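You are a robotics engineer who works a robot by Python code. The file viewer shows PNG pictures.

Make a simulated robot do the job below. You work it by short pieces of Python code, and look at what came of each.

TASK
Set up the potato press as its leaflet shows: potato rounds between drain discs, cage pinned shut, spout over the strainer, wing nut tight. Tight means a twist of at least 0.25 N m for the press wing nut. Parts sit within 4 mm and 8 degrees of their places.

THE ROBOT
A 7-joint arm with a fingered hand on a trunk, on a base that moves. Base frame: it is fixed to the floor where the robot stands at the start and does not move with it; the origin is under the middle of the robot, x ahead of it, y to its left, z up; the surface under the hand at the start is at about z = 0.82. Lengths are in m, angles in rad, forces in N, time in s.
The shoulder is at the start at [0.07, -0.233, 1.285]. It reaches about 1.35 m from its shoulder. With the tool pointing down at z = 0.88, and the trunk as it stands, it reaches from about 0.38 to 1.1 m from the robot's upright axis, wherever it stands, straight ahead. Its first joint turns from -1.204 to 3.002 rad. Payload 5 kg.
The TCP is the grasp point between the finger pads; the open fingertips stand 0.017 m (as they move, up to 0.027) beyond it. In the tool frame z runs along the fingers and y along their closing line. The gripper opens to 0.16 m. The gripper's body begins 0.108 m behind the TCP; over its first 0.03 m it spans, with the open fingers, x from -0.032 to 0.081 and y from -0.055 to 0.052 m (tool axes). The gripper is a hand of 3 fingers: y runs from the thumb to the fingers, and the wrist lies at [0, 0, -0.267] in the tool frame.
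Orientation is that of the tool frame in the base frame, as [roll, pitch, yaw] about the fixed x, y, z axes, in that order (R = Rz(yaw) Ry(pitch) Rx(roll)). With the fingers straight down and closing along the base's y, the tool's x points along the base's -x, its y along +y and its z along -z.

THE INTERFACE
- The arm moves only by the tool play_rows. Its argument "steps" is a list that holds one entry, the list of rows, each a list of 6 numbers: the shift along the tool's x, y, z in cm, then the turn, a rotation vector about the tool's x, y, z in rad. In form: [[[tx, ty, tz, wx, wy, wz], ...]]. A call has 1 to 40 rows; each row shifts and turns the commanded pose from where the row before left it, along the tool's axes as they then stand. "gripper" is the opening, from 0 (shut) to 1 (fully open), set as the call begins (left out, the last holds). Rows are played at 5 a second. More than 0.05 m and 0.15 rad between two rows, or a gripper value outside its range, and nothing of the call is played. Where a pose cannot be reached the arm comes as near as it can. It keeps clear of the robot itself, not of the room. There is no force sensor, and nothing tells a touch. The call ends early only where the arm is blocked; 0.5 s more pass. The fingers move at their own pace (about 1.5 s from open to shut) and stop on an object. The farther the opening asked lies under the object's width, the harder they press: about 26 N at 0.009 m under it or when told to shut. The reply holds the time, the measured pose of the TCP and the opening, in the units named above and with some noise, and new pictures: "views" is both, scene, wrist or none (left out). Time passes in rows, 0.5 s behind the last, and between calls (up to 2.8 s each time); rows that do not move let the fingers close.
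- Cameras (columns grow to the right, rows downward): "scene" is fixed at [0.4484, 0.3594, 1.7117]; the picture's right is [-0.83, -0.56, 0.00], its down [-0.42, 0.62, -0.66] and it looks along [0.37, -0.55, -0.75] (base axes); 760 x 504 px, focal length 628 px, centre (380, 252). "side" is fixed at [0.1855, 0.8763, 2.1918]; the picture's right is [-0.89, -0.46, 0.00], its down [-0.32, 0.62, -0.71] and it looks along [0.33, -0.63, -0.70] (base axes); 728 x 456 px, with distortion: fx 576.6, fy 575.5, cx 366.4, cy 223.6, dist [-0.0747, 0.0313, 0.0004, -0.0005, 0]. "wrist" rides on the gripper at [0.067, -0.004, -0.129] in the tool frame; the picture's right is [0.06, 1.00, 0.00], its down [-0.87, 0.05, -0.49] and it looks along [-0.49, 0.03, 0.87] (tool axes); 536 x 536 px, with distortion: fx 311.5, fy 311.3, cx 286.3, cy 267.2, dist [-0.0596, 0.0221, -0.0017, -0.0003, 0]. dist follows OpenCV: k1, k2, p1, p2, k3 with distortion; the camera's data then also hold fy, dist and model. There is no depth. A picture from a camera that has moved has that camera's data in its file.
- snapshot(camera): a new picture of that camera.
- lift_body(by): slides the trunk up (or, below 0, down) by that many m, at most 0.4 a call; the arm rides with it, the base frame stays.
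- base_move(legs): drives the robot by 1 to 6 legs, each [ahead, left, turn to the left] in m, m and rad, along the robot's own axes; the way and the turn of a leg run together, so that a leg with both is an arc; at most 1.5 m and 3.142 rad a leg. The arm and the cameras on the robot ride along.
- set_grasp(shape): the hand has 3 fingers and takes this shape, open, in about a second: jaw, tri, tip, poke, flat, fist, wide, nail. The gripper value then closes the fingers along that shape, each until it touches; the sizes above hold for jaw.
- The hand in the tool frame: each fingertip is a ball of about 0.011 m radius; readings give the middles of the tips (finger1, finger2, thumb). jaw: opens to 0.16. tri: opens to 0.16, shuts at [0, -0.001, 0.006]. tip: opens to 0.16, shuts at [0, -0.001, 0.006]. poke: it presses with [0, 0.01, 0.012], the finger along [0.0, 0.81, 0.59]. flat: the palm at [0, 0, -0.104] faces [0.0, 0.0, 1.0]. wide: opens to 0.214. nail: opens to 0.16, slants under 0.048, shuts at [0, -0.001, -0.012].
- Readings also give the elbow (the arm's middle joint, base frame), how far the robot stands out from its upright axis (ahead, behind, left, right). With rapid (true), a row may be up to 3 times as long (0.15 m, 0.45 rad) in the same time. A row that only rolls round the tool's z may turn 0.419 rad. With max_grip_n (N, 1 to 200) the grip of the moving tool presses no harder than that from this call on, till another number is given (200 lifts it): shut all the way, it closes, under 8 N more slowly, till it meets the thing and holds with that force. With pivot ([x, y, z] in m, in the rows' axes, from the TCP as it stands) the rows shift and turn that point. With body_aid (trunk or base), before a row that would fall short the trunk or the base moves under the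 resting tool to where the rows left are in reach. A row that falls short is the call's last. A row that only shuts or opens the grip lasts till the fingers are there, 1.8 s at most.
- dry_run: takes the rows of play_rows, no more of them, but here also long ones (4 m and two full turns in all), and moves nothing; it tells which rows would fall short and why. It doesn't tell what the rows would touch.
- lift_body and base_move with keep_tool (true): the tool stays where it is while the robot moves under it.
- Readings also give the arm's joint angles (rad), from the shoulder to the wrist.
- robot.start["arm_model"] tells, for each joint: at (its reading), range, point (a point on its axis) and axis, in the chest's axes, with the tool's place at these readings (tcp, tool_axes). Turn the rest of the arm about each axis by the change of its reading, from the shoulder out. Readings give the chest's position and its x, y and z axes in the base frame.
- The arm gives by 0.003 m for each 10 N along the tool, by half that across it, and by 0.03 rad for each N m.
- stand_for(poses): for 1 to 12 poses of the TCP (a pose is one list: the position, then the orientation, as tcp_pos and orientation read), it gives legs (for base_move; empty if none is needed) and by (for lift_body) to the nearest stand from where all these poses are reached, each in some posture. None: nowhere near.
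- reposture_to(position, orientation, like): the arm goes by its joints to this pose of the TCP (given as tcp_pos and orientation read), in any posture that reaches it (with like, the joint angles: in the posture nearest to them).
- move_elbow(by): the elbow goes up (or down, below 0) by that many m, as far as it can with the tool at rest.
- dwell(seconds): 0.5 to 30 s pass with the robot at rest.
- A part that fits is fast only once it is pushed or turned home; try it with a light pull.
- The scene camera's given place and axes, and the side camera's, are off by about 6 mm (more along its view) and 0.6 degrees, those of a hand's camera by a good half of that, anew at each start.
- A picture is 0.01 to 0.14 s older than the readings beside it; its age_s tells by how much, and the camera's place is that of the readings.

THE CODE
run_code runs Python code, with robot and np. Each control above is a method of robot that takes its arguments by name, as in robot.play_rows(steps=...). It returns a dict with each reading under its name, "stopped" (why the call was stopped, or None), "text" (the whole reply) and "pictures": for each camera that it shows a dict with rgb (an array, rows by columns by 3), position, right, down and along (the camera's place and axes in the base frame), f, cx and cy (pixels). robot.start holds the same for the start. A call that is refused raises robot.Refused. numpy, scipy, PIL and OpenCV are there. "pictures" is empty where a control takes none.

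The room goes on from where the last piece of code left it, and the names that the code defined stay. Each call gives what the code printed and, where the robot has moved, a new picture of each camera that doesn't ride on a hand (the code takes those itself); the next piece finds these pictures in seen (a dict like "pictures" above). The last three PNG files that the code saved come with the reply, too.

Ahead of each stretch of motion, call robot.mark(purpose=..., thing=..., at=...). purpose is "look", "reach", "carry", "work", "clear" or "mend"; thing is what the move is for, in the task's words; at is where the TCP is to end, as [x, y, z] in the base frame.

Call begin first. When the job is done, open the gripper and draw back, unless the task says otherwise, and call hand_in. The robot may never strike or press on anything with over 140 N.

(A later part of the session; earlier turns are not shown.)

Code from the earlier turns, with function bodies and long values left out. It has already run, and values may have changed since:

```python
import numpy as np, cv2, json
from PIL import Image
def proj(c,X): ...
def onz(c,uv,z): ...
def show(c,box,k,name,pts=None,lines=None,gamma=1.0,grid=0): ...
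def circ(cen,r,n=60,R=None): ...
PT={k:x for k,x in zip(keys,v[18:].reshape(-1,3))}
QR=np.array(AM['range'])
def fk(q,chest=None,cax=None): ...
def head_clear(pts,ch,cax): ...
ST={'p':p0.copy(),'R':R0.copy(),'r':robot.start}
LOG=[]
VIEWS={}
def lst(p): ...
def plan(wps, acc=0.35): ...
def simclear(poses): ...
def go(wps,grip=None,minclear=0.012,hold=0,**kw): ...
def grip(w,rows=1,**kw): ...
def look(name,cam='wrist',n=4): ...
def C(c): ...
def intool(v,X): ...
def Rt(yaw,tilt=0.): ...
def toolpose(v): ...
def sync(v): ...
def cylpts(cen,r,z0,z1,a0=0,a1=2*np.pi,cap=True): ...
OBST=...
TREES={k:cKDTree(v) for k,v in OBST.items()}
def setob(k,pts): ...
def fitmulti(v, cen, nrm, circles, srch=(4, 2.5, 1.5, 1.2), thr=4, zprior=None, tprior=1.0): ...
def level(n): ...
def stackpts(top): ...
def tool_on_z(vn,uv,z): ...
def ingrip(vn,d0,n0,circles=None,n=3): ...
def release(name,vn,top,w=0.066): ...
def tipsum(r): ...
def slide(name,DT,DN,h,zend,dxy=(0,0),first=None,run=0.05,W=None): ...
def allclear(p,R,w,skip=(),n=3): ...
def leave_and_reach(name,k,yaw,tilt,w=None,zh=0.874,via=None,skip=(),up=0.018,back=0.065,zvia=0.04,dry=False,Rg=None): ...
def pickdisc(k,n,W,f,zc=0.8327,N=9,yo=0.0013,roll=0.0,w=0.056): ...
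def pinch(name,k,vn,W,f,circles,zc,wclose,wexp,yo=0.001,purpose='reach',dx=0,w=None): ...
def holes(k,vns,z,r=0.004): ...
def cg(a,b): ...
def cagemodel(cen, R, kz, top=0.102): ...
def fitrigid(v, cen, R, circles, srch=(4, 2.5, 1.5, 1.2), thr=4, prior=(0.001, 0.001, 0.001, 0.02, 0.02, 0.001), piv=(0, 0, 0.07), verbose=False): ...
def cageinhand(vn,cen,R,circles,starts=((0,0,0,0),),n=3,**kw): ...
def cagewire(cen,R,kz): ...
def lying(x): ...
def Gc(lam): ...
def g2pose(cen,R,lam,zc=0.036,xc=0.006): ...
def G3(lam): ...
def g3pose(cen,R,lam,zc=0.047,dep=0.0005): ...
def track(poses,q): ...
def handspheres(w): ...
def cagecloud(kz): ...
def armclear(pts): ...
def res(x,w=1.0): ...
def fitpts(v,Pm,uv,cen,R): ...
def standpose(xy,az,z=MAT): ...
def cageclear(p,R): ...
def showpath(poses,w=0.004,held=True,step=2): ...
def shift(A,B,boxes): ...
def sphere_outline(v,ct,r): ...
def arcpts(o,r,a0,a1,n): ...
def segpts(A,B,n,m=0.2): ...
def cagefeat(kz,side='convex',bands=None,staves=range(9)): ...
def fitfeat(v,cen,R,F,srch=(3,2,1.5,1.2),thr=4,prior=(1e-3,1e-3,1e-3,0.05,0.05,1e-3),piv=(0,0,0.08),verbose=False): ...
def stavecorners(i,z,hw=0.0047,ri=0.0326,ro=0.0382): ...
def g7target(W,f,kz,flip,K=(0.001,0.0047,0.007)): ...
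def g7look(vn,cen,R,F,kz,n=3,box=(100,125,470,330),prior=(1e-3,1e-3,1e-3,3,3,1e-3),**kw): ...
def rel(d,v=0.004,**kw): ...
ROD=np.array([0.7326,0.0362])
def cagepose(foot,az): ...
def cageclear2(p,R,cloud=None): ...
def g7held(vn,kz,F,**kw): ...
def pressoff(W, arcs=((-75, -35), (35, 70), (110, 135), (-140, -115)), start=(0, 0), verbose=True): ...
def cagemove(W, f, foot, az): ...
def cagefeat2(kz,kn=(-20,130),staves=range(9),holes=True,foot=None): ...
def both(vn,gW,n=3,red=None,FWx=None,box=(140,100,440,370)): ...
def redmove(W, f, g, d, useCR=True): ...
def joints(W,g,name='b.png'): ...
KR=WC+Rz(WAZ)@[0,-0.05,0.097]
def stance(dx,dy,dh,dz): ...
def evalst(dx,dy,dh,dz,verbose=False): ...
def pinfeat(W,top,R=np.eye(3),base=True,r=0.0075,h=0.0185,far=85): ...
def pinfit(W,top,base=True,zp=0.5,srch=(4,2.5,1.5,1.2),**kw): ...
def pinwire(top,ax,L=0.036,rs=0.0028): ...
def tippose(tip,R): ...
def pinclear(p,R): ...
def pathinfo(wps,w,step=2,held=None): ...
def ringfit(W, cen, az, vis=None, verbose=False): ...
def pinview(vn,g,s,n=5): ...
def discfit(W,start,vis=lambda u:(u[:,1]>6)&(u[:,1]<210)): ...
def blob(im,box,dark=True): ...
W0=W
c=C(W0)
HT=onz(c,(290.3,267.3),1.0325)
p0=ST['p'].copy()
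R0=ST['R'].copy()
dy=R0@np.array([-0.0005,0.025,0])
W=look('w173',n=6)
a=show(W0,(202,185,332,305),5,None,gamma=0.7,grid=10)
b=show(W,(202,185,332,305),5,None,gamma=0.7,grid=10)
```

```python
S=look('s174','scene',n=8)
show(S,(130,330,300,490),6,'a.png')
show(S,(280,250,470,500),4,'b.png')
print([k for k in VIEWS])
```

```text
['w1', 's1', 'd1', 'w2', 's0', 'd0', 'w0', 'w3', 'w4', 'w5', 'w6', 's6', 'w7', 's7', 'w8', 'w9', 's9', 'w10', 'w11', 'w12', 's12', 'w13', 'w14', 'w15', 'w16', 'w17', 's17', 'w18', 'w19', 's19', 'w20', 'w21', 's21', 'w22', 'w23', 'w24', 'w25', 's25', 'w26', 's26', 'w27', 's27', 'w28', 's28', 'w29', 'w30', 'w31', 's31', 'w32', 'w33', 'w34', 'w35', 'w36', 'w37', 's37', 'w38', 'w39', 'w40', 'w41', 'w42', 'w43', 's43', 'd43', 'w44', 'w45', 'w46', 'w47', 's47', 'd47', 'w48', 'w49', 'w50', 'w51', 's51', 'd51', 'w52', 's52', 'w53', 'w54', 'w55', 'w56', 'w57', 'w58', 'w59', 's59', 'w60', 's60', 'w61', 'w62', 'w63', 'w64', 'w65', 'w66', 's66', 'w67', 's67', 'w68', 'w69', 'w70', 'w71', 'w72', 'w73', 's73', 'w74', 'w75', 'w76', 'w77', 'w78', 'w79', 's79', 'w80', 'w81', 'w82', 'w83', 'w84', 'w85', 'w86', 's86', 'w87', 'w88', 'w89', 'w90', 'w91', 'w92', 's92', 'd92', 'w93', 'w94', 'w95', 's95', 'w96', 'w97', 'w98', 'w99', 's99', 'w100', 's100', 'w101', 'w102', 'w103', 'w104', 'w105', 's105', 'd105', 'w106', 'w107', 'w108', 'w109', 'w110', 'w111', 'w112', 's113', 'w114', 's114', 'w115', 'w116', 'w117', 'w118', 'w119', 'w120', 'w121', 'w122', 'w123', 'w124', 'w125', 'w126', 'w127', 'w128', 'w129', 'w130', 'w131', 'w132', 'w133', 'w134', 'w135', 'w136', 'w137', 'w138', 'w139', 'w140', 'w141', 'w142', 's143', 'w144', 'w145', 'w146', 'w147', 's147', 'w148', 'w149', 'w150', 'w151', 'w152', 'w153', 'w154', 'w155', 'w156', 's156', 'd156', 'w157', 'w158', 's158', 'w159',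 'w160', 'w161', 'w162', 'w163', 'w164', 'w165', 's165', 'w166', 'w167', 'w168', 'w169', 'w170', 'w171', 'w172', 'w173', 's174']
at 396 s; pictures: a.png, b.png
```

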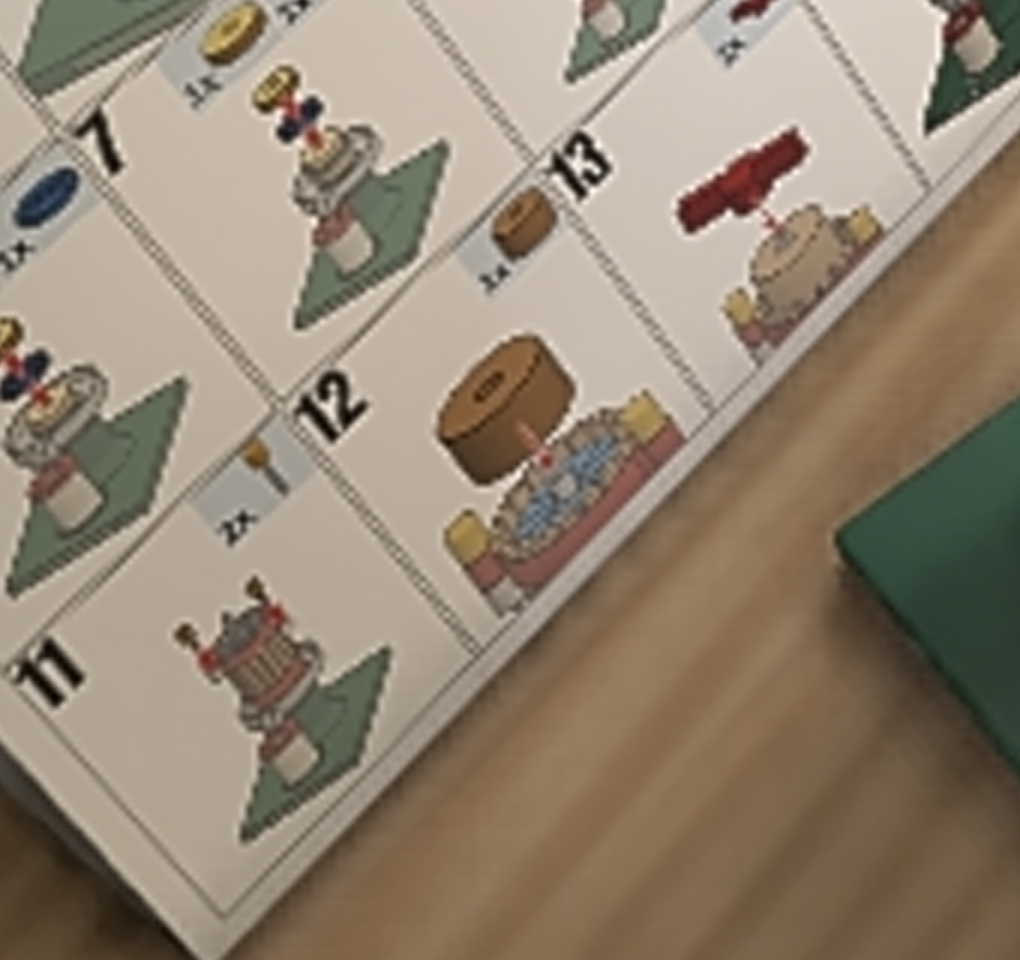

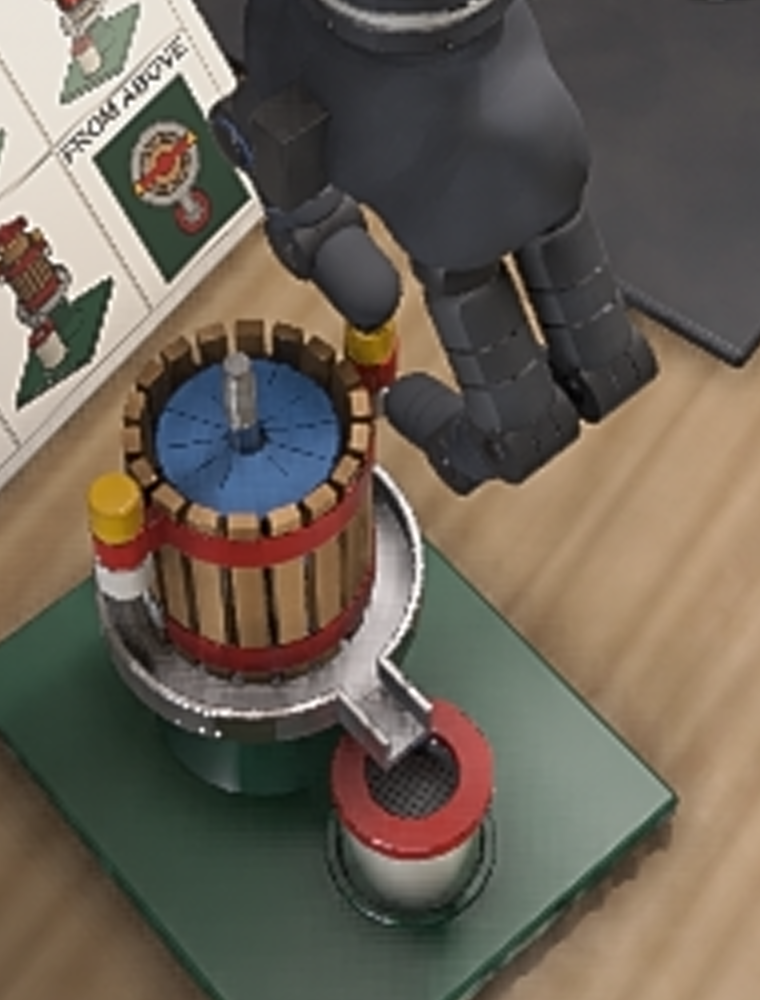

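```python
print(QR)
setob('pin1',cylpts(KR[:2],0.0075,1.0145,1.033)); print([(k,OBST[k].mean(0).round(3)) for k in TREES])
r=ST['r']; q0=np.array(r['joint angles']); ch=np.array(r['chest position']); cax=np.array(r['chest axes'])
print(fk(q0,ch,cax)[2])
for yaw in (0.0,0.3,0.55,0.8,1.05,1.31):
    for tilt in (0,8,14):
        R=Rt(yaw,tilt); p=np.r_[ROD[:2],1.074]
        po=plan([(p,R,0.02,0)]); tr=track(po,q0); q=tr[-1][0]
        print(yaw,tilt,q.round(2),round(tr[-1][1],4),'sh',round(tr[-1][2],3),'hd',round(head_clear(tr[-1][3],ch,cax),3),simclear(po)[:2], 'zaxis',R[:,2].round(2))
```

```text
[[-1.1519  2.9671]
 [-0.4014  2.5656]
 [-2.5656  2.5656]
 [ 0.0349  2.5133]
 [-1.4661  1.4661]
 [-2.0071  2.0071]
 [-3.002   3.002 ]]
[('block', array([ 0.867, -0.338,  0.852])), ('holder', array([ 0.842, -0.589,  0.853])), ('nut', array([ 0.861, -0.457,  0.844])), ('wall', array([ 1.074, -0.328,  1.117])), ('leaflet', array([0.955, 0.044, 0.948])), ('rod', array([0.733, 0.036, 0.982])), ('tray', array([0.733, 0.036, 0.924])), ('cup', array([0.654, 0.057, 0.874])), ('spout', array([0.668, 0.054, 0.919])), ('stack', array([0.733, 0.036, 0.966])), ('wcage', array([0.754, 0.03 , 0.97 ])), ('rcage', array([0.713, 0.042, 0.972])), ('pin2', array([0.746, 0.085, 1.025])), ('pin1', array([ 0.721, -0.012,  1.025]))]
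[[ 0.1809 -0.2332  0.8561]
 [ 0.1642 -0.3195  0.8565]
 [ 0.2301 -0.3389  1.0103]
 [ 0.4022 -0.3515  1.3656]
 [ 0.6147  0.0164  1.3357]
 [ 0.6989  0.0022  1.2958]
 [ 0.6988  0.0021  1.2408]]
0.0 0 [ 2.71 -0.09 -1.92  1.37 -1.47  1.2   1.12] 0.0 sh 0.006 hd 0.043 (np.float64(0.007), np.float64(0.007)) zaxis [ 0.  0. -1.]
0.0 8 [ 2.66 -0.01 -1.75  1.47 -1.47  0.97  1.27] 0.0 sh 0.025 hd 0.068 (np.float64(0.025), np.float64(0.025)) zaxis [ 0.14  0.   -0.99]
0.0 14 [ 2.66  0.02 -1.7   1.54 -1.42  0.85  1.37] 0.0 sh 0.042 hd 0.077 (np.float64(0.042), np.float64(0.042)) zaxis [ 0.24  0.   -0.97]
0.3 0 [ 2.71 -0.09 -1.92  1.37 -1.47  1.2   0.82] 0.0 sh 0.006 hd 0.043 (np.float64(0.007), np.float64(0.007)) zaxis [ 0.  0. -1.]
0.3 8 [ 2.65  0.02 -1.75  1.49 -1.4   0.97  1.02] 0.0 sh 0.024 hd 0.076 (np.float64(0.024), np.float64(0.024)) zaxis [ 0.13  0.04 -0.99]
0.3 14 [ 2.64  0.07 -1.69  1.58 -1.34  0.85  1.13] 0.0 sh 0.04 hd 0.09 (np.float64(0.04), np.float64(0.038)) zaxis [ 0.23  0.07 -0.97]
0.55 0 [ 2.72 -0.09 -1.92  1.38 -1.45  1.2   0.58] 0.0 sh 0.007 hd 0.042 (np.float64(0.007), np.float64(0.007)) zaxis [ 0.  0. -1.]
0.55 8 [ 2.66  0.03 -1.77  1.51 -1.35  1.    0.8 ] 0.0 sh 0.022 hd 0.081 (np.float64(0.023), np.float64(0.019)) zaxis [ 0.12  0.07 -0.99]
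0.55 14 [ 2.63  0.1  -1.69  1.6  -1.28  0.87  0.92] 0.0 sh 0.037 hd 0.098 (np.float64(0.037), np.float64(0.034)) zaxis [ 0.21  0.13 -0.97]
0.8 0 [ 2.74 -0.09 -1.96  1.39 -1.39  1.23  0.36] 0.0 sh 0.01 hd 0.04 (np.float64(0.011), np.float64(0.011)) zaxis [ 0.  0. -1.]
0.8 8 [ 2.66  0.05 -1.79  1.51 -1.29  1.03  0.58] 0.0 sh 0.02 hd 0.083 (np.float64(0.021), np.float64(0.016)) zaxis [ 0.1   0.1  -0.99]
0.8 14 [ 2.62  0.13 -1.71  1.6  -1.22  0.91  0.7 ] 0.0 sh 0.032 hd 0.104 (np.float64(0.032), np.float64(0.026)) zaxis [ 0.17  0.17 -0.97]
1.05 0 [ 2.76 -0.09 -1.99  1.41 -1.32  1.26  0.16] 0.0 sh 0.013 hd 0.037 (np.float64(0.014), np.float64(0.009)) zaxis [ 0.  0. -1.]
1.05 8 [ 2.67  0.05 -1.82  1.51 -1.23  1.07  0.36] 0.0 sh 0.016 hd 0.085 (np.float64(0.017), np.float64(0.007)) zaxis [ 0.07  0.12 -0.99]
1.05 14 [ 2.61  0.14 -1.73  1.59 -1.17  0.96  0.47] 0.0 sh 0.026 hd 0.108 (np.float64(0.026), np.float64(0.017)) zaxis [ 0.12  0.21 -0.97]
1.31 0 [ 2.79 -0.09 -2.02  1.42 -1.24  1.28 -0.05] 0.0 sh 0.015 hd 0.035 (np.float64(0.016), np.float64(0.007)) zaxis [ 0.  0. -1.]
1.31 8 [ 2.69  0.05 -1.86  1.51 -1.17  1.13  0.12] 0.0 sh 0.012 hd 0.084 (np.float64(0.013), np.float64(0.003)) zaxis [ 0.04  0.13 -0.99]
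1.31 14 [ 2.62  0.14 -1.77  1.58 -1.11  1.03  0.23] 0.0 sh 0.016 hd 0.108 (np.float64(0.016), np.float64(0.002)) zaxis [ 0.06  0.23 -0.97]
at 396 s; pictures: none, as the robot has not moved
```

```python
BYAW=0.8; Rb=Rt(BYAW,8)
p0=ST['p'].copy(); R0=ST['R'].copy()
hov=np.r_[PT['block'][:2],0.886]-Rb[:,1]*0.001-np.r_[Rb[:2,2],0]*0.004
wps=[(p0+[0,0,0.010],R0,0.010,0.005),(p0+R0[:,0]*0.05+[0,0,0.010],R0,0.03,0.03),(hov+[-0.01,0.02,0.05],Rb,0.045,0.04),(hov,Rb,0.018,0)]
pathinfo(wps,0.064,step=1)
# also: the block over the rod and seated
for z in (1.069,1.03):
    p=np.r_[ROD[:2],z]; print(z,allclear(p,Rb,0.054,skip=('block',),n=4),allclear(p,Rb,0.06,skip=('block',),n=4))
```

```text
0 [ 0.7   -0.008  1.036] [ 2.73  0.05 -1.91  1.63 -1.22  1.14  0.08] 0.0 sh 0.054 hd 0.084 [(4.3, 'pin1')] 
1 [ 0.696 -0.021  1.038] [ 2.74  0.07 -1.92  1.65 -1.22  1.14  0.07] 0.0 sh 0.054 hd 0.089 [(9.1, 'pin1')] 
2 [ 0.691 -0.046  1.037] [ 2.75  0.12 -1.93  1.68 -1.23  1.14  0.06] 0.0 sh 0.056 hd 0.099 [(28.8, 'pin1')] 
3 [ 0.7   -0.076  1.03 ] [ 2.73  0.16 -1.94  1.71 -1.23  1.1   0.08] 0.0 sh 0.054 hd 0.111 [(49.6, 'pin1')] 
4 [ 0.722 -0.109  1.017] [ 2.7   0.21 -1.97  1.73 -1.22  1.06  0.1 ] 0.0 sh 0.052 hd 0.123 [(56.0, 'rcage')] 
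5 [ 0.744 -0.144  1.004] [ 2.67  0.25 -2.    1.74 -1.22  1.01  0.13] 0.0 sh 0.057 hd 0.133 [(75.4, 'rcage')] 
6 [ 0.767 -0.179  0.99 ] [ 2.65  0.29 -2.04  1.74 -1.22  0.97  0.15] 0.0 sh 0.066 hd 0.144 [(102.3, 'rcage')] 
7 [ 0.789 -0.214  0.977] [ 2.62  0.33 -2.07  1.73 -1.22  0.93  0.17] 0.0 sh 0.075 hd 0.152 [(124.6, 'leaflet')] 
8 [ 0.812 -0.248  0.963] [ 2.6   0.36 -2.1   1.72 -1.21  0.89  0.18] 0.0 sh 0.085 hd 0.16 [(96.5, 'block')] 
9 [ 0.83  -0.277  0.952] [ 2.58  0.39 -2.13  1.7  -1.21  0.87  0.19] 0.0 sh 0.094 hd 0.166 [(78.5, 'block')] 
10 [ 0.845 -0.3    0.942] [ 2.56  0.41 -2.15  1.68 -1.2   0.84  0.2 ] 0.0 sh 0.103 hd 0.171 [(68.6, 'block')] 
11 [ 0.854 -0.315  0.931] [ 2.54  0.43 -2.16  1.68 -1.2   0.82  0.22] 0.0 sh 0.112 hd 0.174 [(57.6, 'block')] 
12 [ 0.86  -0.325  0.919] [ 2.53  0.44 -2.17  1.68 -1.19  0.8   0.21] 0.0 sh 0.121 hd 0.177 [(44.8, 'block')] 
13 [ 0.864 -0.332  0.903] [ 2.51  0.45 -2.18  1.69 -1.17  0.78  0.21] 0.0 sh 0.132 hd 0.179 [(30.2, 'block')] 
14 [ 0.866 -0.337  0.891] [ 2.5   0.46 -2.18  1.7  -1.16  0.76  0.21] 0.0 sh 0.14 hd 0.181 [(20.4, 'block')] 
15 [ 0.867 -0.339  0.886] [ 2.49  0.46 -2.18  1.7  -1.16  0.76  0.21] 0.0 sh 0.143 hd 0.182 [(16.0, 'block')] 
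(np.float64(0.053), np.float64(0.045), array([ 2.49,  0.46, -2.17,  1.71, -1.16,  0.76,  0.23]), np.float64(0.0))
every row is in reach
fingertips at the last pose, as now bent (base frame): [[0.84, -0.338, 0.894], [0.861, -0.316, 0.898], [0.88, -0.356, 0.899]]
1.069 [(30.7, 'rod'), (40.9, 'pin2'), (43.7, 'rcage'), (45.1, 'wcage')] [(31.1, 'rod'), (38.0, 'pin2'), (39.8, 'rcage'), (41.1, 'wcage')]
1.03 [(4.7, 'rcage'), (6.1, 'wcage'), (15.4, 'pin2'), (17.4, 'stack')] [(1.4, 'rcage'), (2.1, 'wcage'), (15.3, 'stack'), (15.6, 'pin2')]
at 396 s; pictures: scene, side
```

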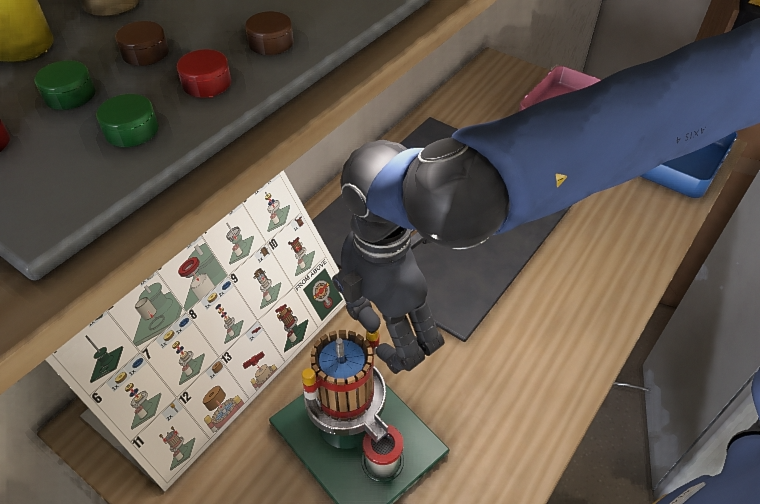

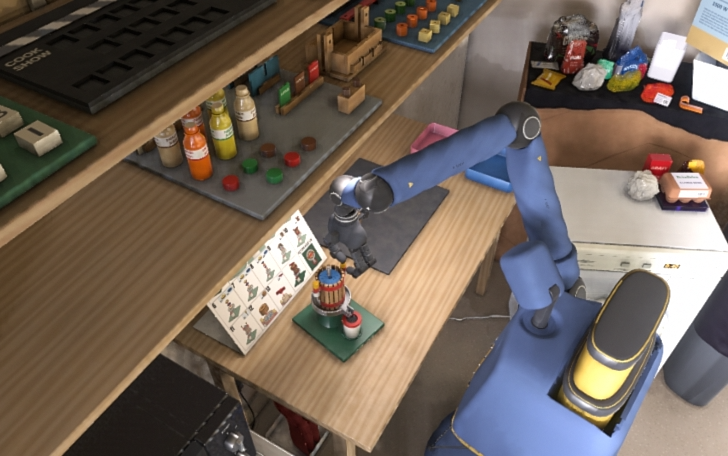

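```python
robot.mark(purpose='reach',thing='wooden press block',at=lst(hov))
go(wps,grip=0.064,hold=1)
BC=[(0.028,0,0,360),(0.0065,0,0,360),(0.028,0.028,-70,70)]
W=look('w175',n=6); c=C(W)
show(W,(150,80,430,360),4,'a.png',gamma=0.7,lines=[proj(c,circ(PT['block'],0.028)),proj(c,circ(PT['block'],0.0065)),proj(c,circ(PT['block']-[0,0,0.028],0.028))],grid=20)
Image.fromarray(W['rgb']).save('b.png')
```

```text
16 rows; clear (np.float64(0.053), np.float64(0.045), array([ 2.49,  0.46, -2.17,  1.71, -1.16,  0.76,  0.23]), np.float64(0.0))
t 399.4 tcp [ 0.8648 -0.3406  0.8853] err mm [-2.3 -1.7 -0.7] rot [-4.  4.  1.] w 0.0637 stop None
   q [2.499, 0.452, -2.178, 1.712, -1.164, 0.759, 0.225] elb [0.4458, -0.6029, 1.2591] chest z 0.8547 shelf 0.144 tips [[0.0152, 0.0431, 0.0005], [-0.0154, 0.0416, 0.0009], [-0.0001, -0.0431, -0.0007]]
at 399 s; pictures: scene, side, a.png, b.png
```

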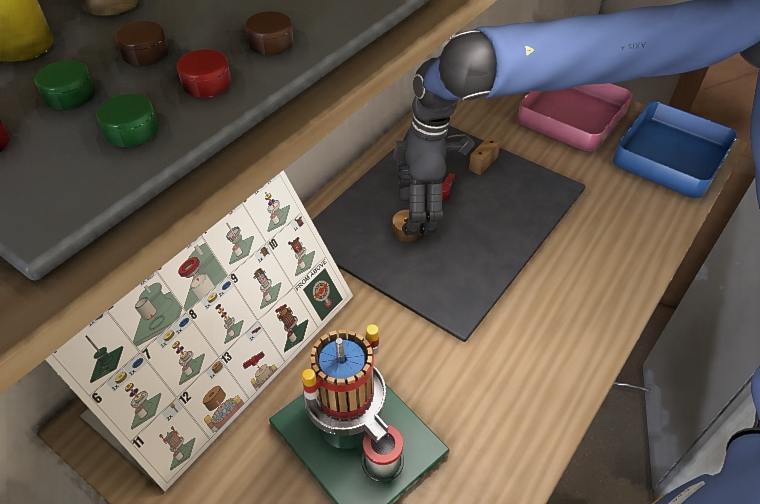

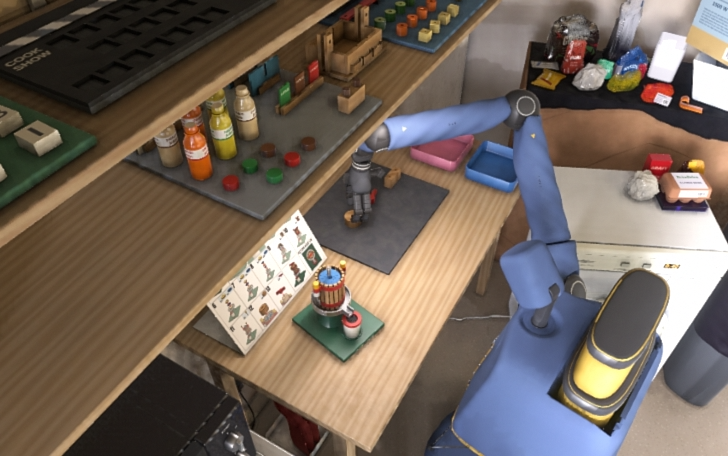

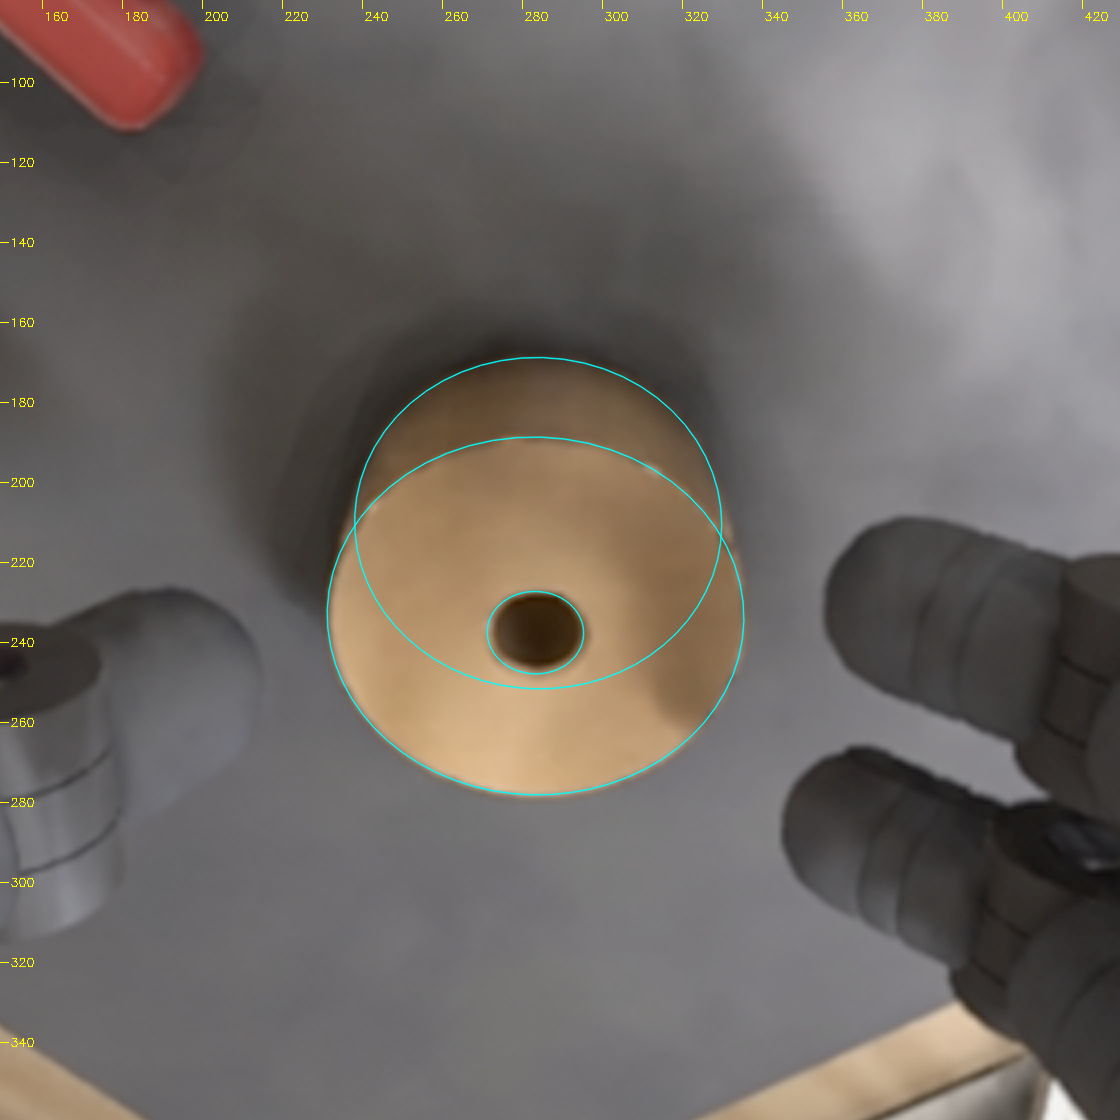

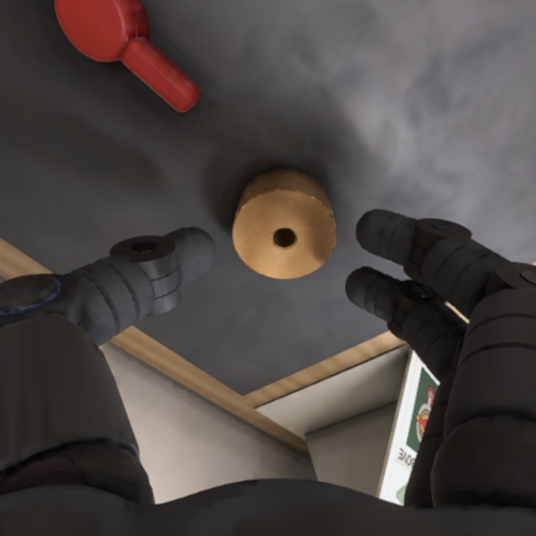

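```python
S=look('s175','scene',n=8); D=look('d175','side',n=8)
p,Rw=toolpose(W)
for r0 in (0.028,):
    f=fitmulti(W,PT['block'],[0,0,1],[(r0,0,0,360),(0.0059,0,0,360),(r0,0.028,-70,70)],zprior=0.01,tprior=200); print(f['cen'],f['nrm'],f['rms'],f['n'],f['tot'])
BC=[(0.028,0,0,360),(0.0059,0,0,360),(0.028,0.028,-70,70)]
f=fitmulti(W,PT['block'],[0,0,1],BC,zprior=3,tprior=200); print(f['cen'],f['rms'],f['n'],f['tot'],intool(W,f['cen']))
a=show(W,(262,215,306,260),16,None,gamma=0.7,lines=f['L'],grid=10)
b=show(W,(262,215,306,260),16,None,gamma=0.7,grid=10)
Image.fromarray(np.hstack([a,b])).save('a.png')
show(S,(295,315,395,435),9,'b.png',gamma=0.8,grid=10)
print([ (l[0]['clock'],l[0]['width'],l[0]['fingertips']) for l in LOG if l[0]['shape']=='nail' and 0.045<l[0]['width']<0.056][:6])
```

```text
[ 0.8663 -0.3379  0.8627] [-0.0041  0.      1.    ] 0.21 113 132
[ 0.8663 -0.3379  0.8626] 0.21 114 133 [-0.0003  0.0006  0.0232]
[(82.6, 0.0528, [[0.0151, 0.0371, -0.0074], [-0.0149, 0.0365, -0.0066], [-0.0001, -0.0389, -0.0074]]), (83.7, 0.0543, [[0.0151, 0.0371, -0.0074], [-0.0151, 0.0377, -0.0066], [-0.0004, -0.0392, -0.0088]]), (84.8, 0.0494, [[0.0152, 0.0338, -0.0111], [-0.0148, 0.0334, -0.0115], [0.0005, -0.0368, -0.0114]]), (85.9, 0.0493, [[0.0152, 0.0338, -0.0111], [-0.0148, 0.0334, -0.0115], [0.0002, -0.0359, -0.0125]]), (89.8, 0.0493, [[0.0152, 0.0338, -0.0111], [-0.0148, 0.0334, -0.0115], [0.0002, -0.0359, -0.0125]]), (91.0, 0.0493, [[0.0152, 0.0338, -0.0111], [-0.0148, 0.0334, -0.0115], [0.0002, -0.0359, -0.0125]])]
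at 399 s; pictures: a.png, b.png
```

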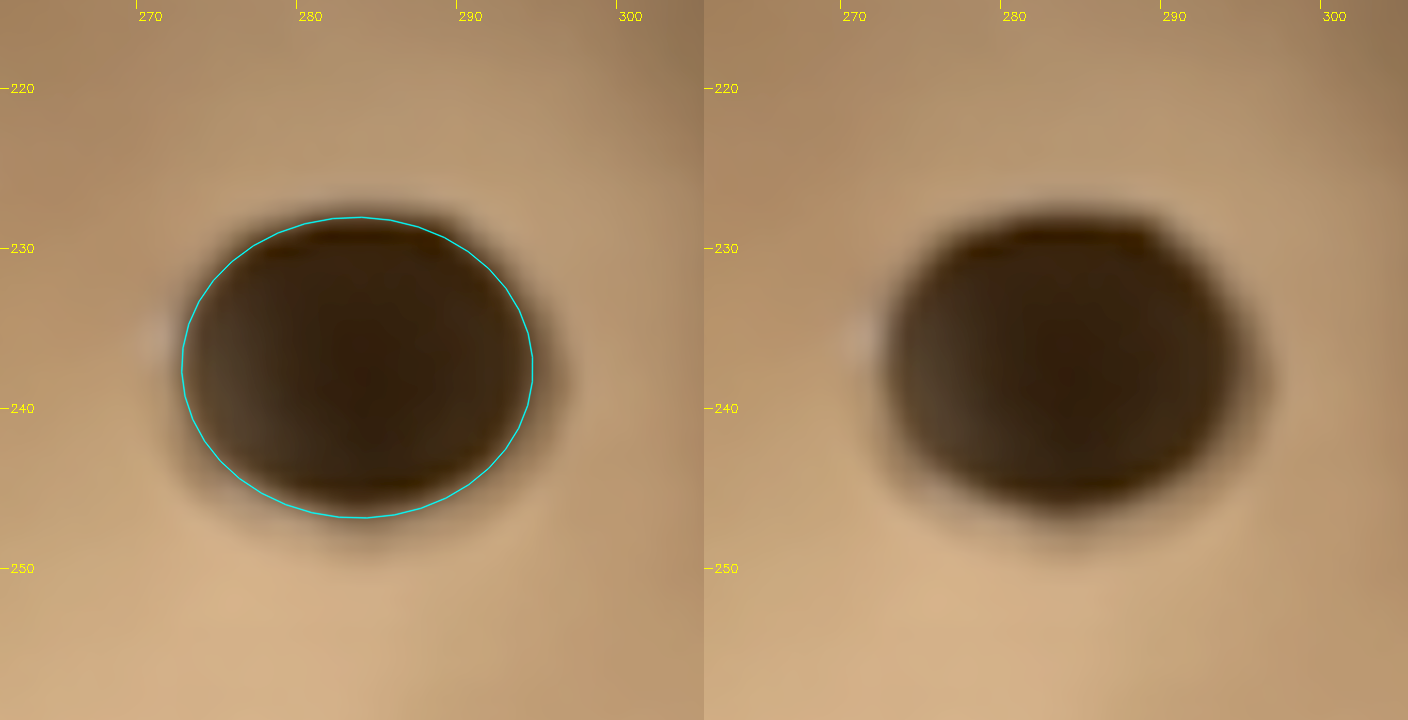

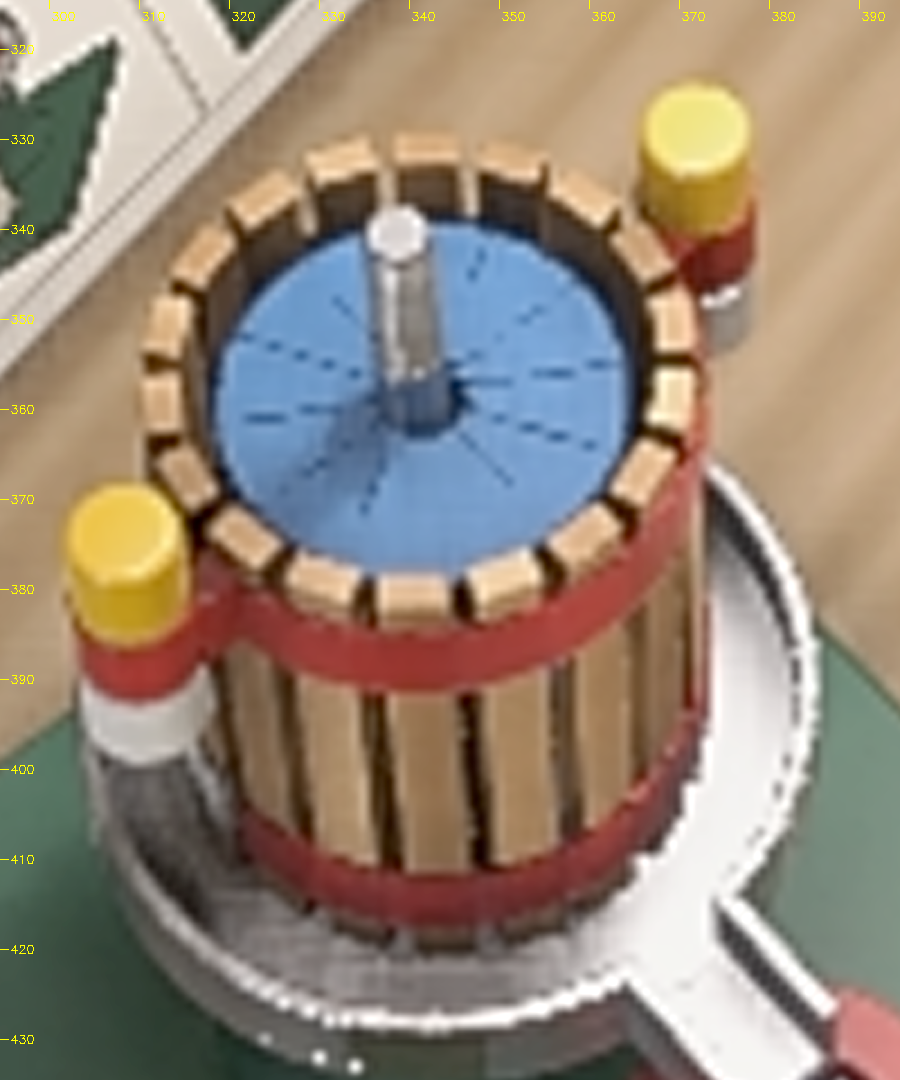

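```python
sync(W); Rg=ST['R'].copy()
tgt=np.r_[f['cen'][:2],f['cen'][2]-0.007]-Rg@np.array([0.0007,0.0018,-0.0075]); print(tgt)
robot.mark(purpose='reach',thing='wooden press block',at=lst(tgt))
go([(np.r_[tgt[:2],0.872],Rg,0.012,0.003),(tgt,Rg,0.009,0)])
r=grip(0.042,rows=3,max_grip_n=8)
W=look('w176',n=6); p,Rw=toolpose(W)
g=fitmulti(W,f['cen'],[0,0,1],BC,zprior=1,tprior=30); DT0=intool(W,g['cen']); DN0=Rw.T@g['nrm']; print(p,g['cen'],g['nrm'],DT0,DN0,g['n'],g['tot'])
show(W,(170,130,410,370),4,'a.png',gamma=0.7,lines=g['L'],grid=20)
```

```text
[ 0.8688 -0.3379  0.8483]
5 rows; clear (np.float64(0.149), np.float64(0.149), array([ 2.46,  0.47, -2.17,  1.75, -1.13,  0.7 ,  0.27]), np.float64(0.0))
t 401.5 tcp [ 0.8713 -0.3365  0.8498] err mm [2.5 1.4 1.5] rot [-2.  3.  1.] w 0.0637 stop None
   q [2.452, 0.461, -2.166, 1.74, -1.14, 0.703, 0.26] elb [0.4586, -0.6072, 1.243] chest z 0.8545 shelf 0.167 tips [[0.0152, 0.0431, 0.0005], [-0.0154, 0.0416, 0.0009], [-0.0001, -0.0431, -0.0007]]
t 403.0 tcp [ 0.8703 -0.3367  0.8483] err mm [ 1.5  1.2 -0. ] rot [-2.  3.  1.] w 0.0561 stop None
   q [2.452, 0.461, -2.166, 1.74, -1.14, 0.703, 0.258] elb [0.4611, -0.6076, 1.2388] chest z 0.8545 shelf 0.168 tips [[0.0153, 0.0364, -0.0053], [-0.0149, 0.0359, -0.0054], [0.0004, -0.0363, -0.0084]]
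[ 0.8701 -0.3356  0.8497] [ 0.8662 -0.336   0.8644] [-0.0003  0.0143  0.9999] [ 0.001   0.0025 -0.015 ] [-0.1441  0.0124 -0.9895] 107 126
at 403 s; pictures: scene, side, a.png
```

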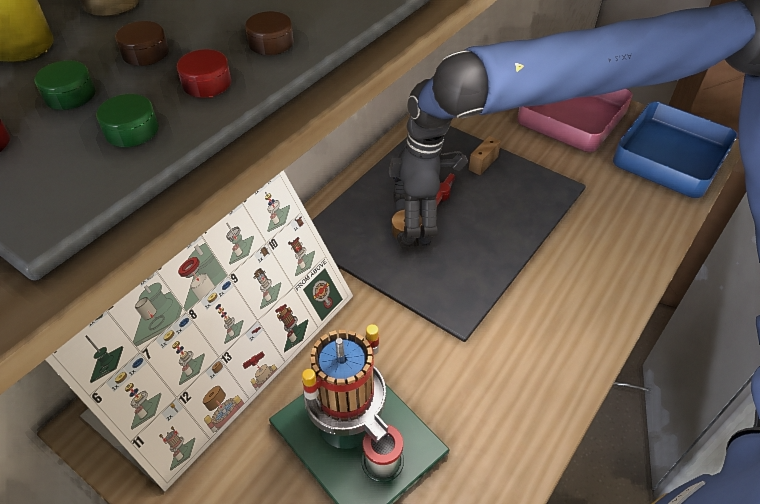

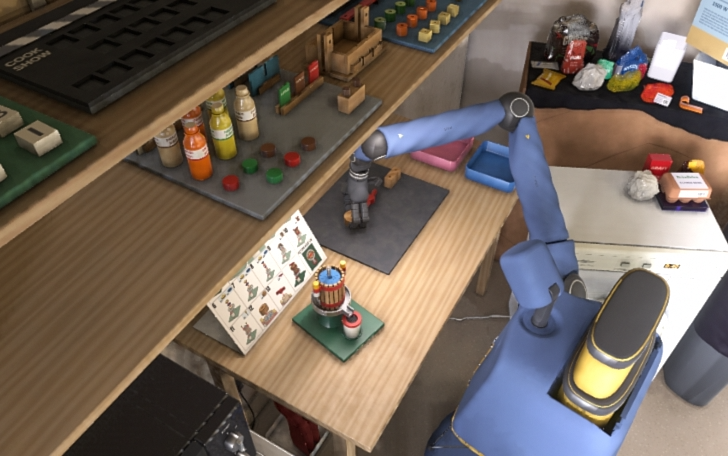

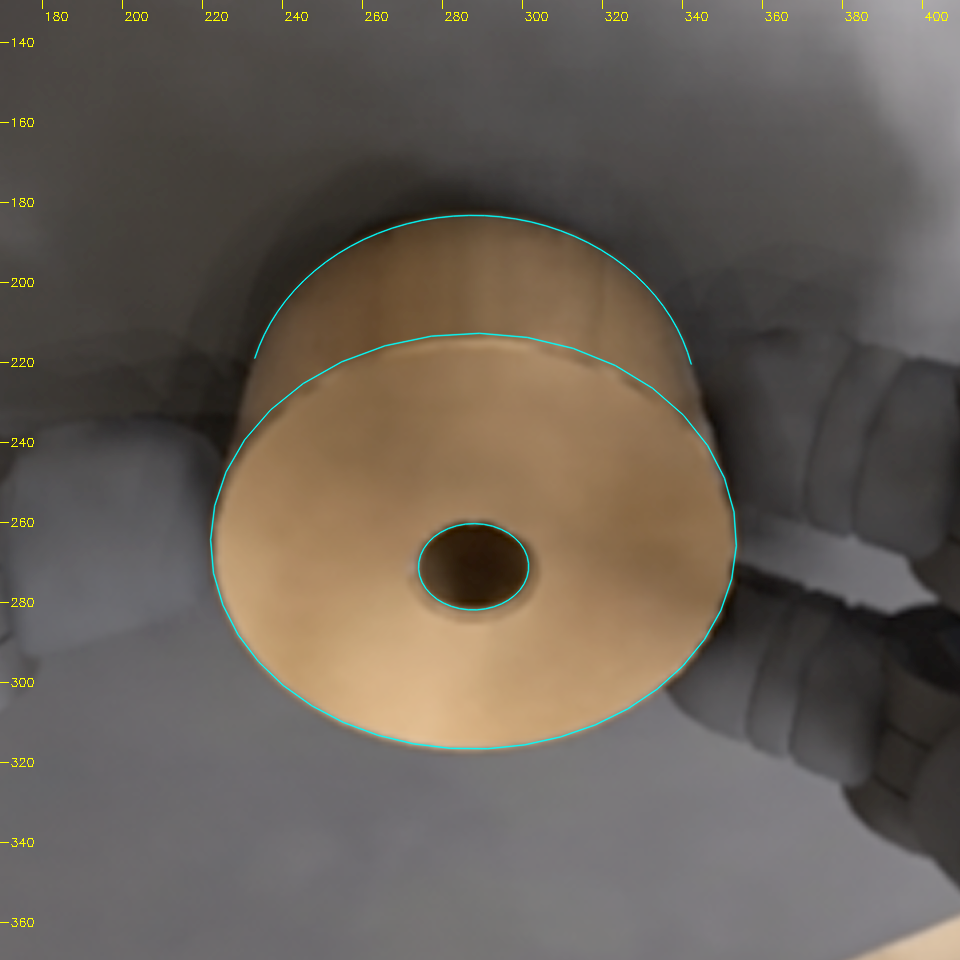

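```python
W0=W
robot.mark(purpose='carry',thing='wooden press block',at=lst(np.r_[ROD[:2],1.069]))
go([(ST['p']+[-0.002,0.002,0.03],ST['R'],0.010,0)])
W=look('w177',n=6); p,Rw=toolpose(W)
g=fitmulti(W,p+Rw@DT0,Rw@DN0,BC,zprior=0.3,tprior=10); DT=intool(W,g['cen']); DN=Rw.T@g['nrm']; print(p,g['cen'],g['nrm'],DT,DN,g['n'],g['tot'],g['rms'])
print(shift(W0,W,[(268,254,308,290)]))
show(W,(170,130,410,370),4,'a.png',gamma=0.7,lines=g['L'],grid=20)
```

```text
4 rows; clear (np.float64(0.15), np.float64(0.15), array([ 2.48,  0.46, -2.16,  1.72, -1.16,  0.74,  0.24]), np.float64(0.0))
t 404.1 tcp [ 0.8694 -0.3342  0.8792] err mm [2.6 1.7 0.9] rot [-2.  3.  1.] w 0.0552 stop None
   q [2.489, 0.445, -2.171, 1.714, -1.155, 0.749, 0.241] elb [0.4501, -0.6011, 1.2558] chest z 0.8543 shelf 0.148 tips [[0.0149, 0.0361, -0.0059], [-0.0147, 0.0362, -0.0059], [-0.0001, -0.0348, -0.0093]]
[ 0.869  -0.3334  0.8783] [ 0.8649 -0.3336  0.8947] [-0.0078  0.0321  0.9995] [ 0.0009  0.0028 -0.0166] [-0.1505  0.0299 -0.9882] 107 132 0.2
[(0.69, 1.79, 1.0)]
at 404 s; pictures: scene, side, a.png
```

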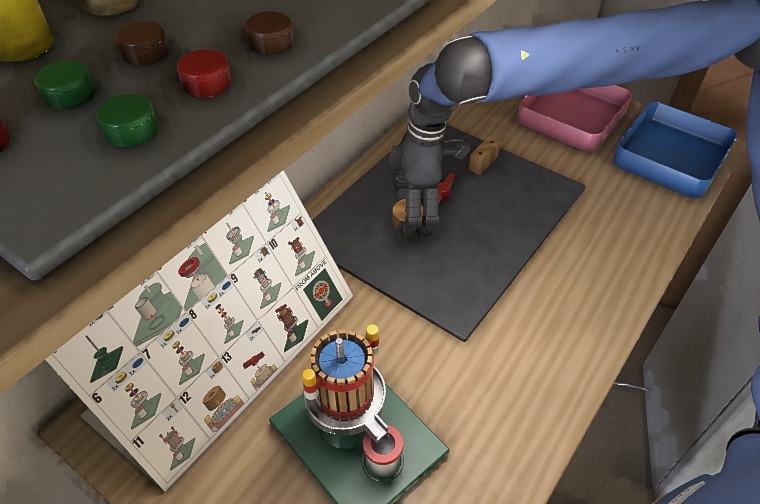

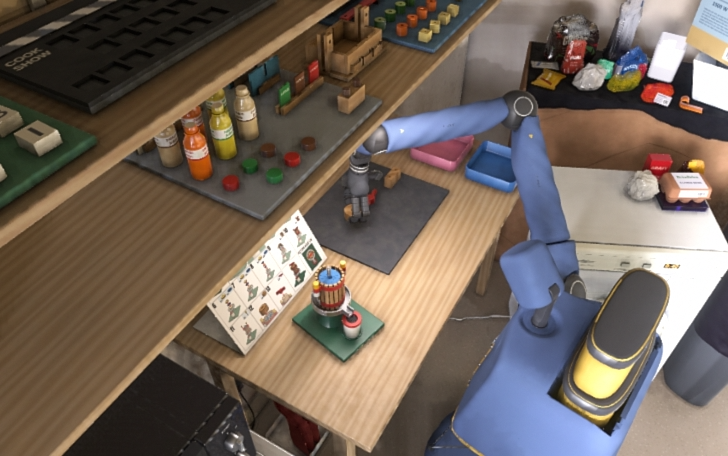

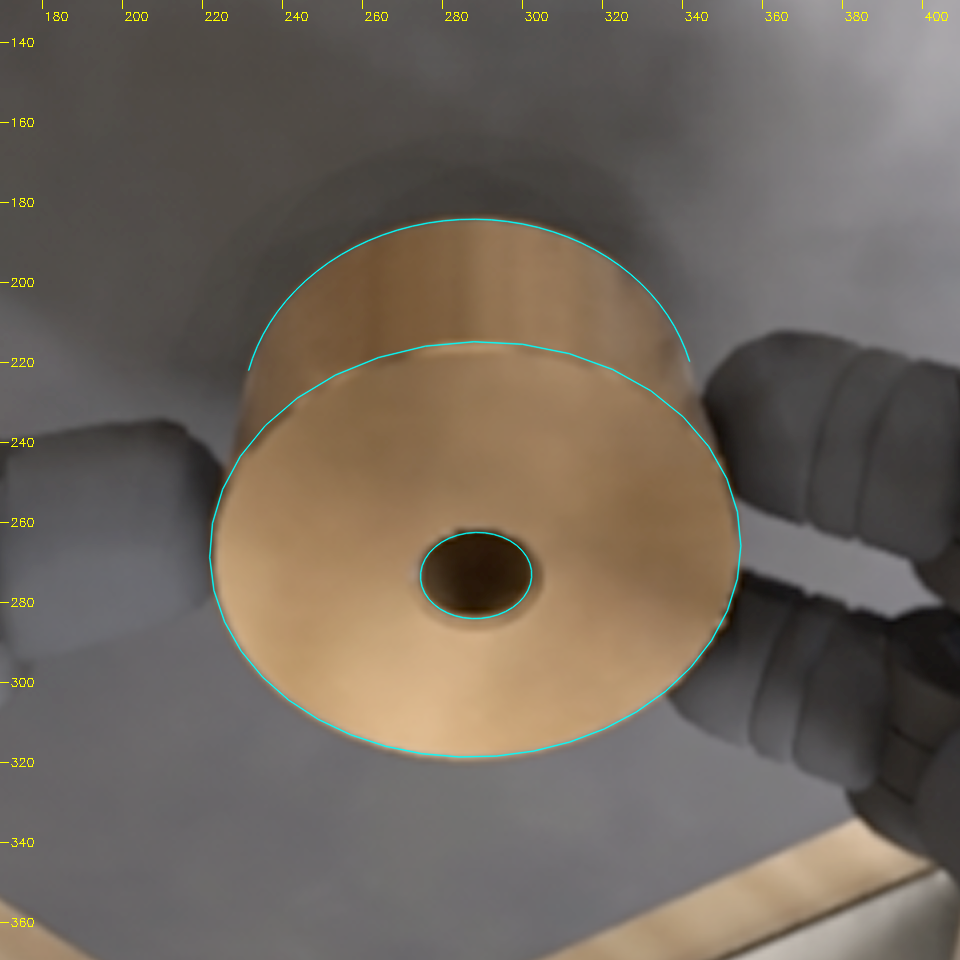

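```python
W0=W
W=look('w178',n=6); p,Rw=toolpose(W)
g=fitmulti(W,p+Rw@DT,Rw@DN,BC,zprior=0.3,tprior=10); DT=intool(W,g['cen']); DN=Rw.T@g['nrm']; print(p,g['cen'],g['nrm'],DT,DN,g['n'],g['tot'],g['rms'])
print(shift(W0,W,[(268,254,308,290)]))
Rr=level(Rb@DN)@Rb
hov=PT['rodtop']+[0,0,0.005]-Rr@(DT-DN*0.028); print(hov,Rr[:,2])
def blockclear(p,R,skip=('block',)):
    X=np.vstack([circ(np.zeros(3),0.028)+[0,0,-h] for h in (0,0.014,0.028)]+[circ(np.zeros(3),r_)+[0,0,-0.028] for r_ in (0.01,0.016,0.022)])
    n=R@DN; X=X@level(n)+p+R@DT
    return sorted([(round(float(T.query(X)[0].min()*1000),1),k) for k,T in TREES.items() if k not in skip])[:1]
setob('block',None)
p0=ST['p'].copy()
wps=[(p0+[-0.03,0.04,0.06],ST['R'],0.03,0.04),(hov+[-0.03,-0.11,0.0],Rr,0.035,0.05),(hov+[0,0,0.002],Rr,0.022,0.002),(hov,Rr,0.004,0)]
pathinfo(wps,0.055,step=1,held=blockclear)
```

```text
[ 0.869  -0.3334  0.8783] [ 0.8649 -0.3336  0.8947] [-0.0081  0.0315  0.9995] [ 0.0009  0.0028 -0.0166] [-0.1499  0.0297 -0.9883] 119 133 0.2
[(-0.01, 0.0, 1.0)]
[0.7366 0.037  1.0679] [ 0.0834  0.128  -0.9883]
0 [ 0.863 -0.331  0.885] [ 2.49  0.46 -2.18  1.72 -1.16  0.75  0.23] 0.0 sh 0.144 hd 0.181 [(57.4, 'nut')] [(54.6, 'nut')]
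1 [ 0.856 -0.321  0.901] [ 2.51  0.45 -2.16  1.72 -1.17  0.77  0.24] 0.0 sh 0.133 hd 0.179 [(72.0, 'nut')] [(70.9, 'nut')]
2 [ 0.844 -0.306  0.922] [ 2.54  0.44 -2.14  1.72 -1.18  0.8   0.26] 0.0 sh 0.118 hd 0.176 [(94.6, 'nut')] [(96.2, 'nut')]
3 [ 0.832 -0.287  0.941] [ 2.56  0.43 -2.12  1.72 -1.2   0.83  0.28] 0.0 sh 0.104 hd 0.173 [(119.5, 'nut')] [(124.1, 'leaflet')]
4 [ 0.817 -0.262  0.958] [ 2.58  0.41 -2.08  1.73 -1.2   0.85  0.32] 0.0 sh 0.092 hd 0.169 [(134.4, 'leaflet')] [(121.1, 'leaflet')]
5 [ 0.802 -0.236  0.973] [ 2.59  0.39 -2.05  1.74 -1.21  0.87  0.36] 0.0 sh 0.08 hd 0.166 [(139.5, 'leaflet')] [(124.3, 'leaflet')]
6 [ 0.786 -0.209  0.989] [ 2.61  0.38 -2.01  1.75 -1.21  0.9   0.4 ] 0.0 sh 0.067 hd 0.161 [(122.6, 'pin1')] [(134.6, 'leaflet')]
7 [ 0.771 -0.183  1.004] [ 2.62  0.36 -1.97  1.75 -1.22  0.92  0.44] 0.0 sh 0.054 hd 0.157 [(98.1, 'pin1')] [(141.0, 'rcage')]
8 [ 0.756 -0.157  1.019] [ 2.64  0.33 -1.94  1.75 -1.22  0.94  0.48] 0.0 sh 0.043 hd 0.152 [(73.7, 'pin1')] [(112.2, 'rcage')]
9 [ 0.74  -0.131  1.034] [ 2.65  0.31 -1.9   1.74 -1.23  0.97  0.52] 0.0 sh 0.035 hd 0.146 [(52.8, 'pin1')] [(84.1, 'rcage')]
10 [ 0.725 -0.105  1.049] [ 2.67  0.28 -1.87  1.73 -1.23  1.    0.55] 0.0 sh 0.033 hd 0.14 [(44.6, 'pin1')] [(58.1, 'pin1')]
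11 [ 0.717 -0.079  1.06 ] [ 2.67  0.25 -1.84  1.7  -1.23  1.01  0.58] 0.0 sh 0.034 hd 0.133 [(36.7, 'pin1')] [(36.4, 'pin1')]
12 [ 0.715 -0.058  1.065] [ 2.68  0.22 -1.83  1.68 -1.23  1.02  0.6 ] 0.0 sh 0.032 hd 0.127 [(35.1, 'pin1')] [(24.2, 'pin1')]
13 [ 0.717 -0.037  1.068] [ 2.67  0.19 -1.82  1.65 -1.23  1.03  0.61] 0.0 sh 0.029 hd 0.119 [(37.4, 'pin1')] [(23.6, 'pin1')]
14 [ 0.722 -0.017  1.069] [ 2.67  0.16 -1.81  1.62 -1.23  1.03  0.62] 0.0 sh 0.027 hd 0.111 [(28.2, 'rod')] [(23.3, 'rod')]
15 [0.728 0.004 1.069] [ 2.67  0.12 -1.81  1.59 -1.22  1.03  0.63] 0.0 sh 0.024 hd 0.102 [(22.4, 'rod')] [(6.4, 'rod')]
16 [0.733 0.023 1.07 ] [ 2.66  0.09 -1.81  1.55 -1.22  1.04  0.63] 0.0 sh 0.021 hd 0.093 [(26.3, 'rod')] [(6.5, 'rod')]
17 [0.736 0.034 1.07 ] [ 2.66  0.07 -1.81  1.53 -1.22  1.04  0.63] 0.0 sh 0.019 hd 0.088 [(29.7, 'rod')] [(7.0, 'rod')]
18 [0.737 0.037 1.068] [ 2.66  0.06 -1.81  1.53 -1.22  1.04  0.63] 0.0 sh 0.02 hd 0.087 [(29.0, 'rod')] [(6.9, 'rod')]
(np.float64(0.02), np.float64(0.011), array([ 2.66,  0.04, -1.8 ,  1.52, -1.22,  1.05,  0.64]), np.float64(0.0))
every row is in reach
fingertips at the last pose, as now bent (base frame): [[0.702, 0.052, 1.07], [0.723, 0.073, 1.075], [0.763, 0.013, 1.074]]
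at 404 s; pictures: scene, side
```

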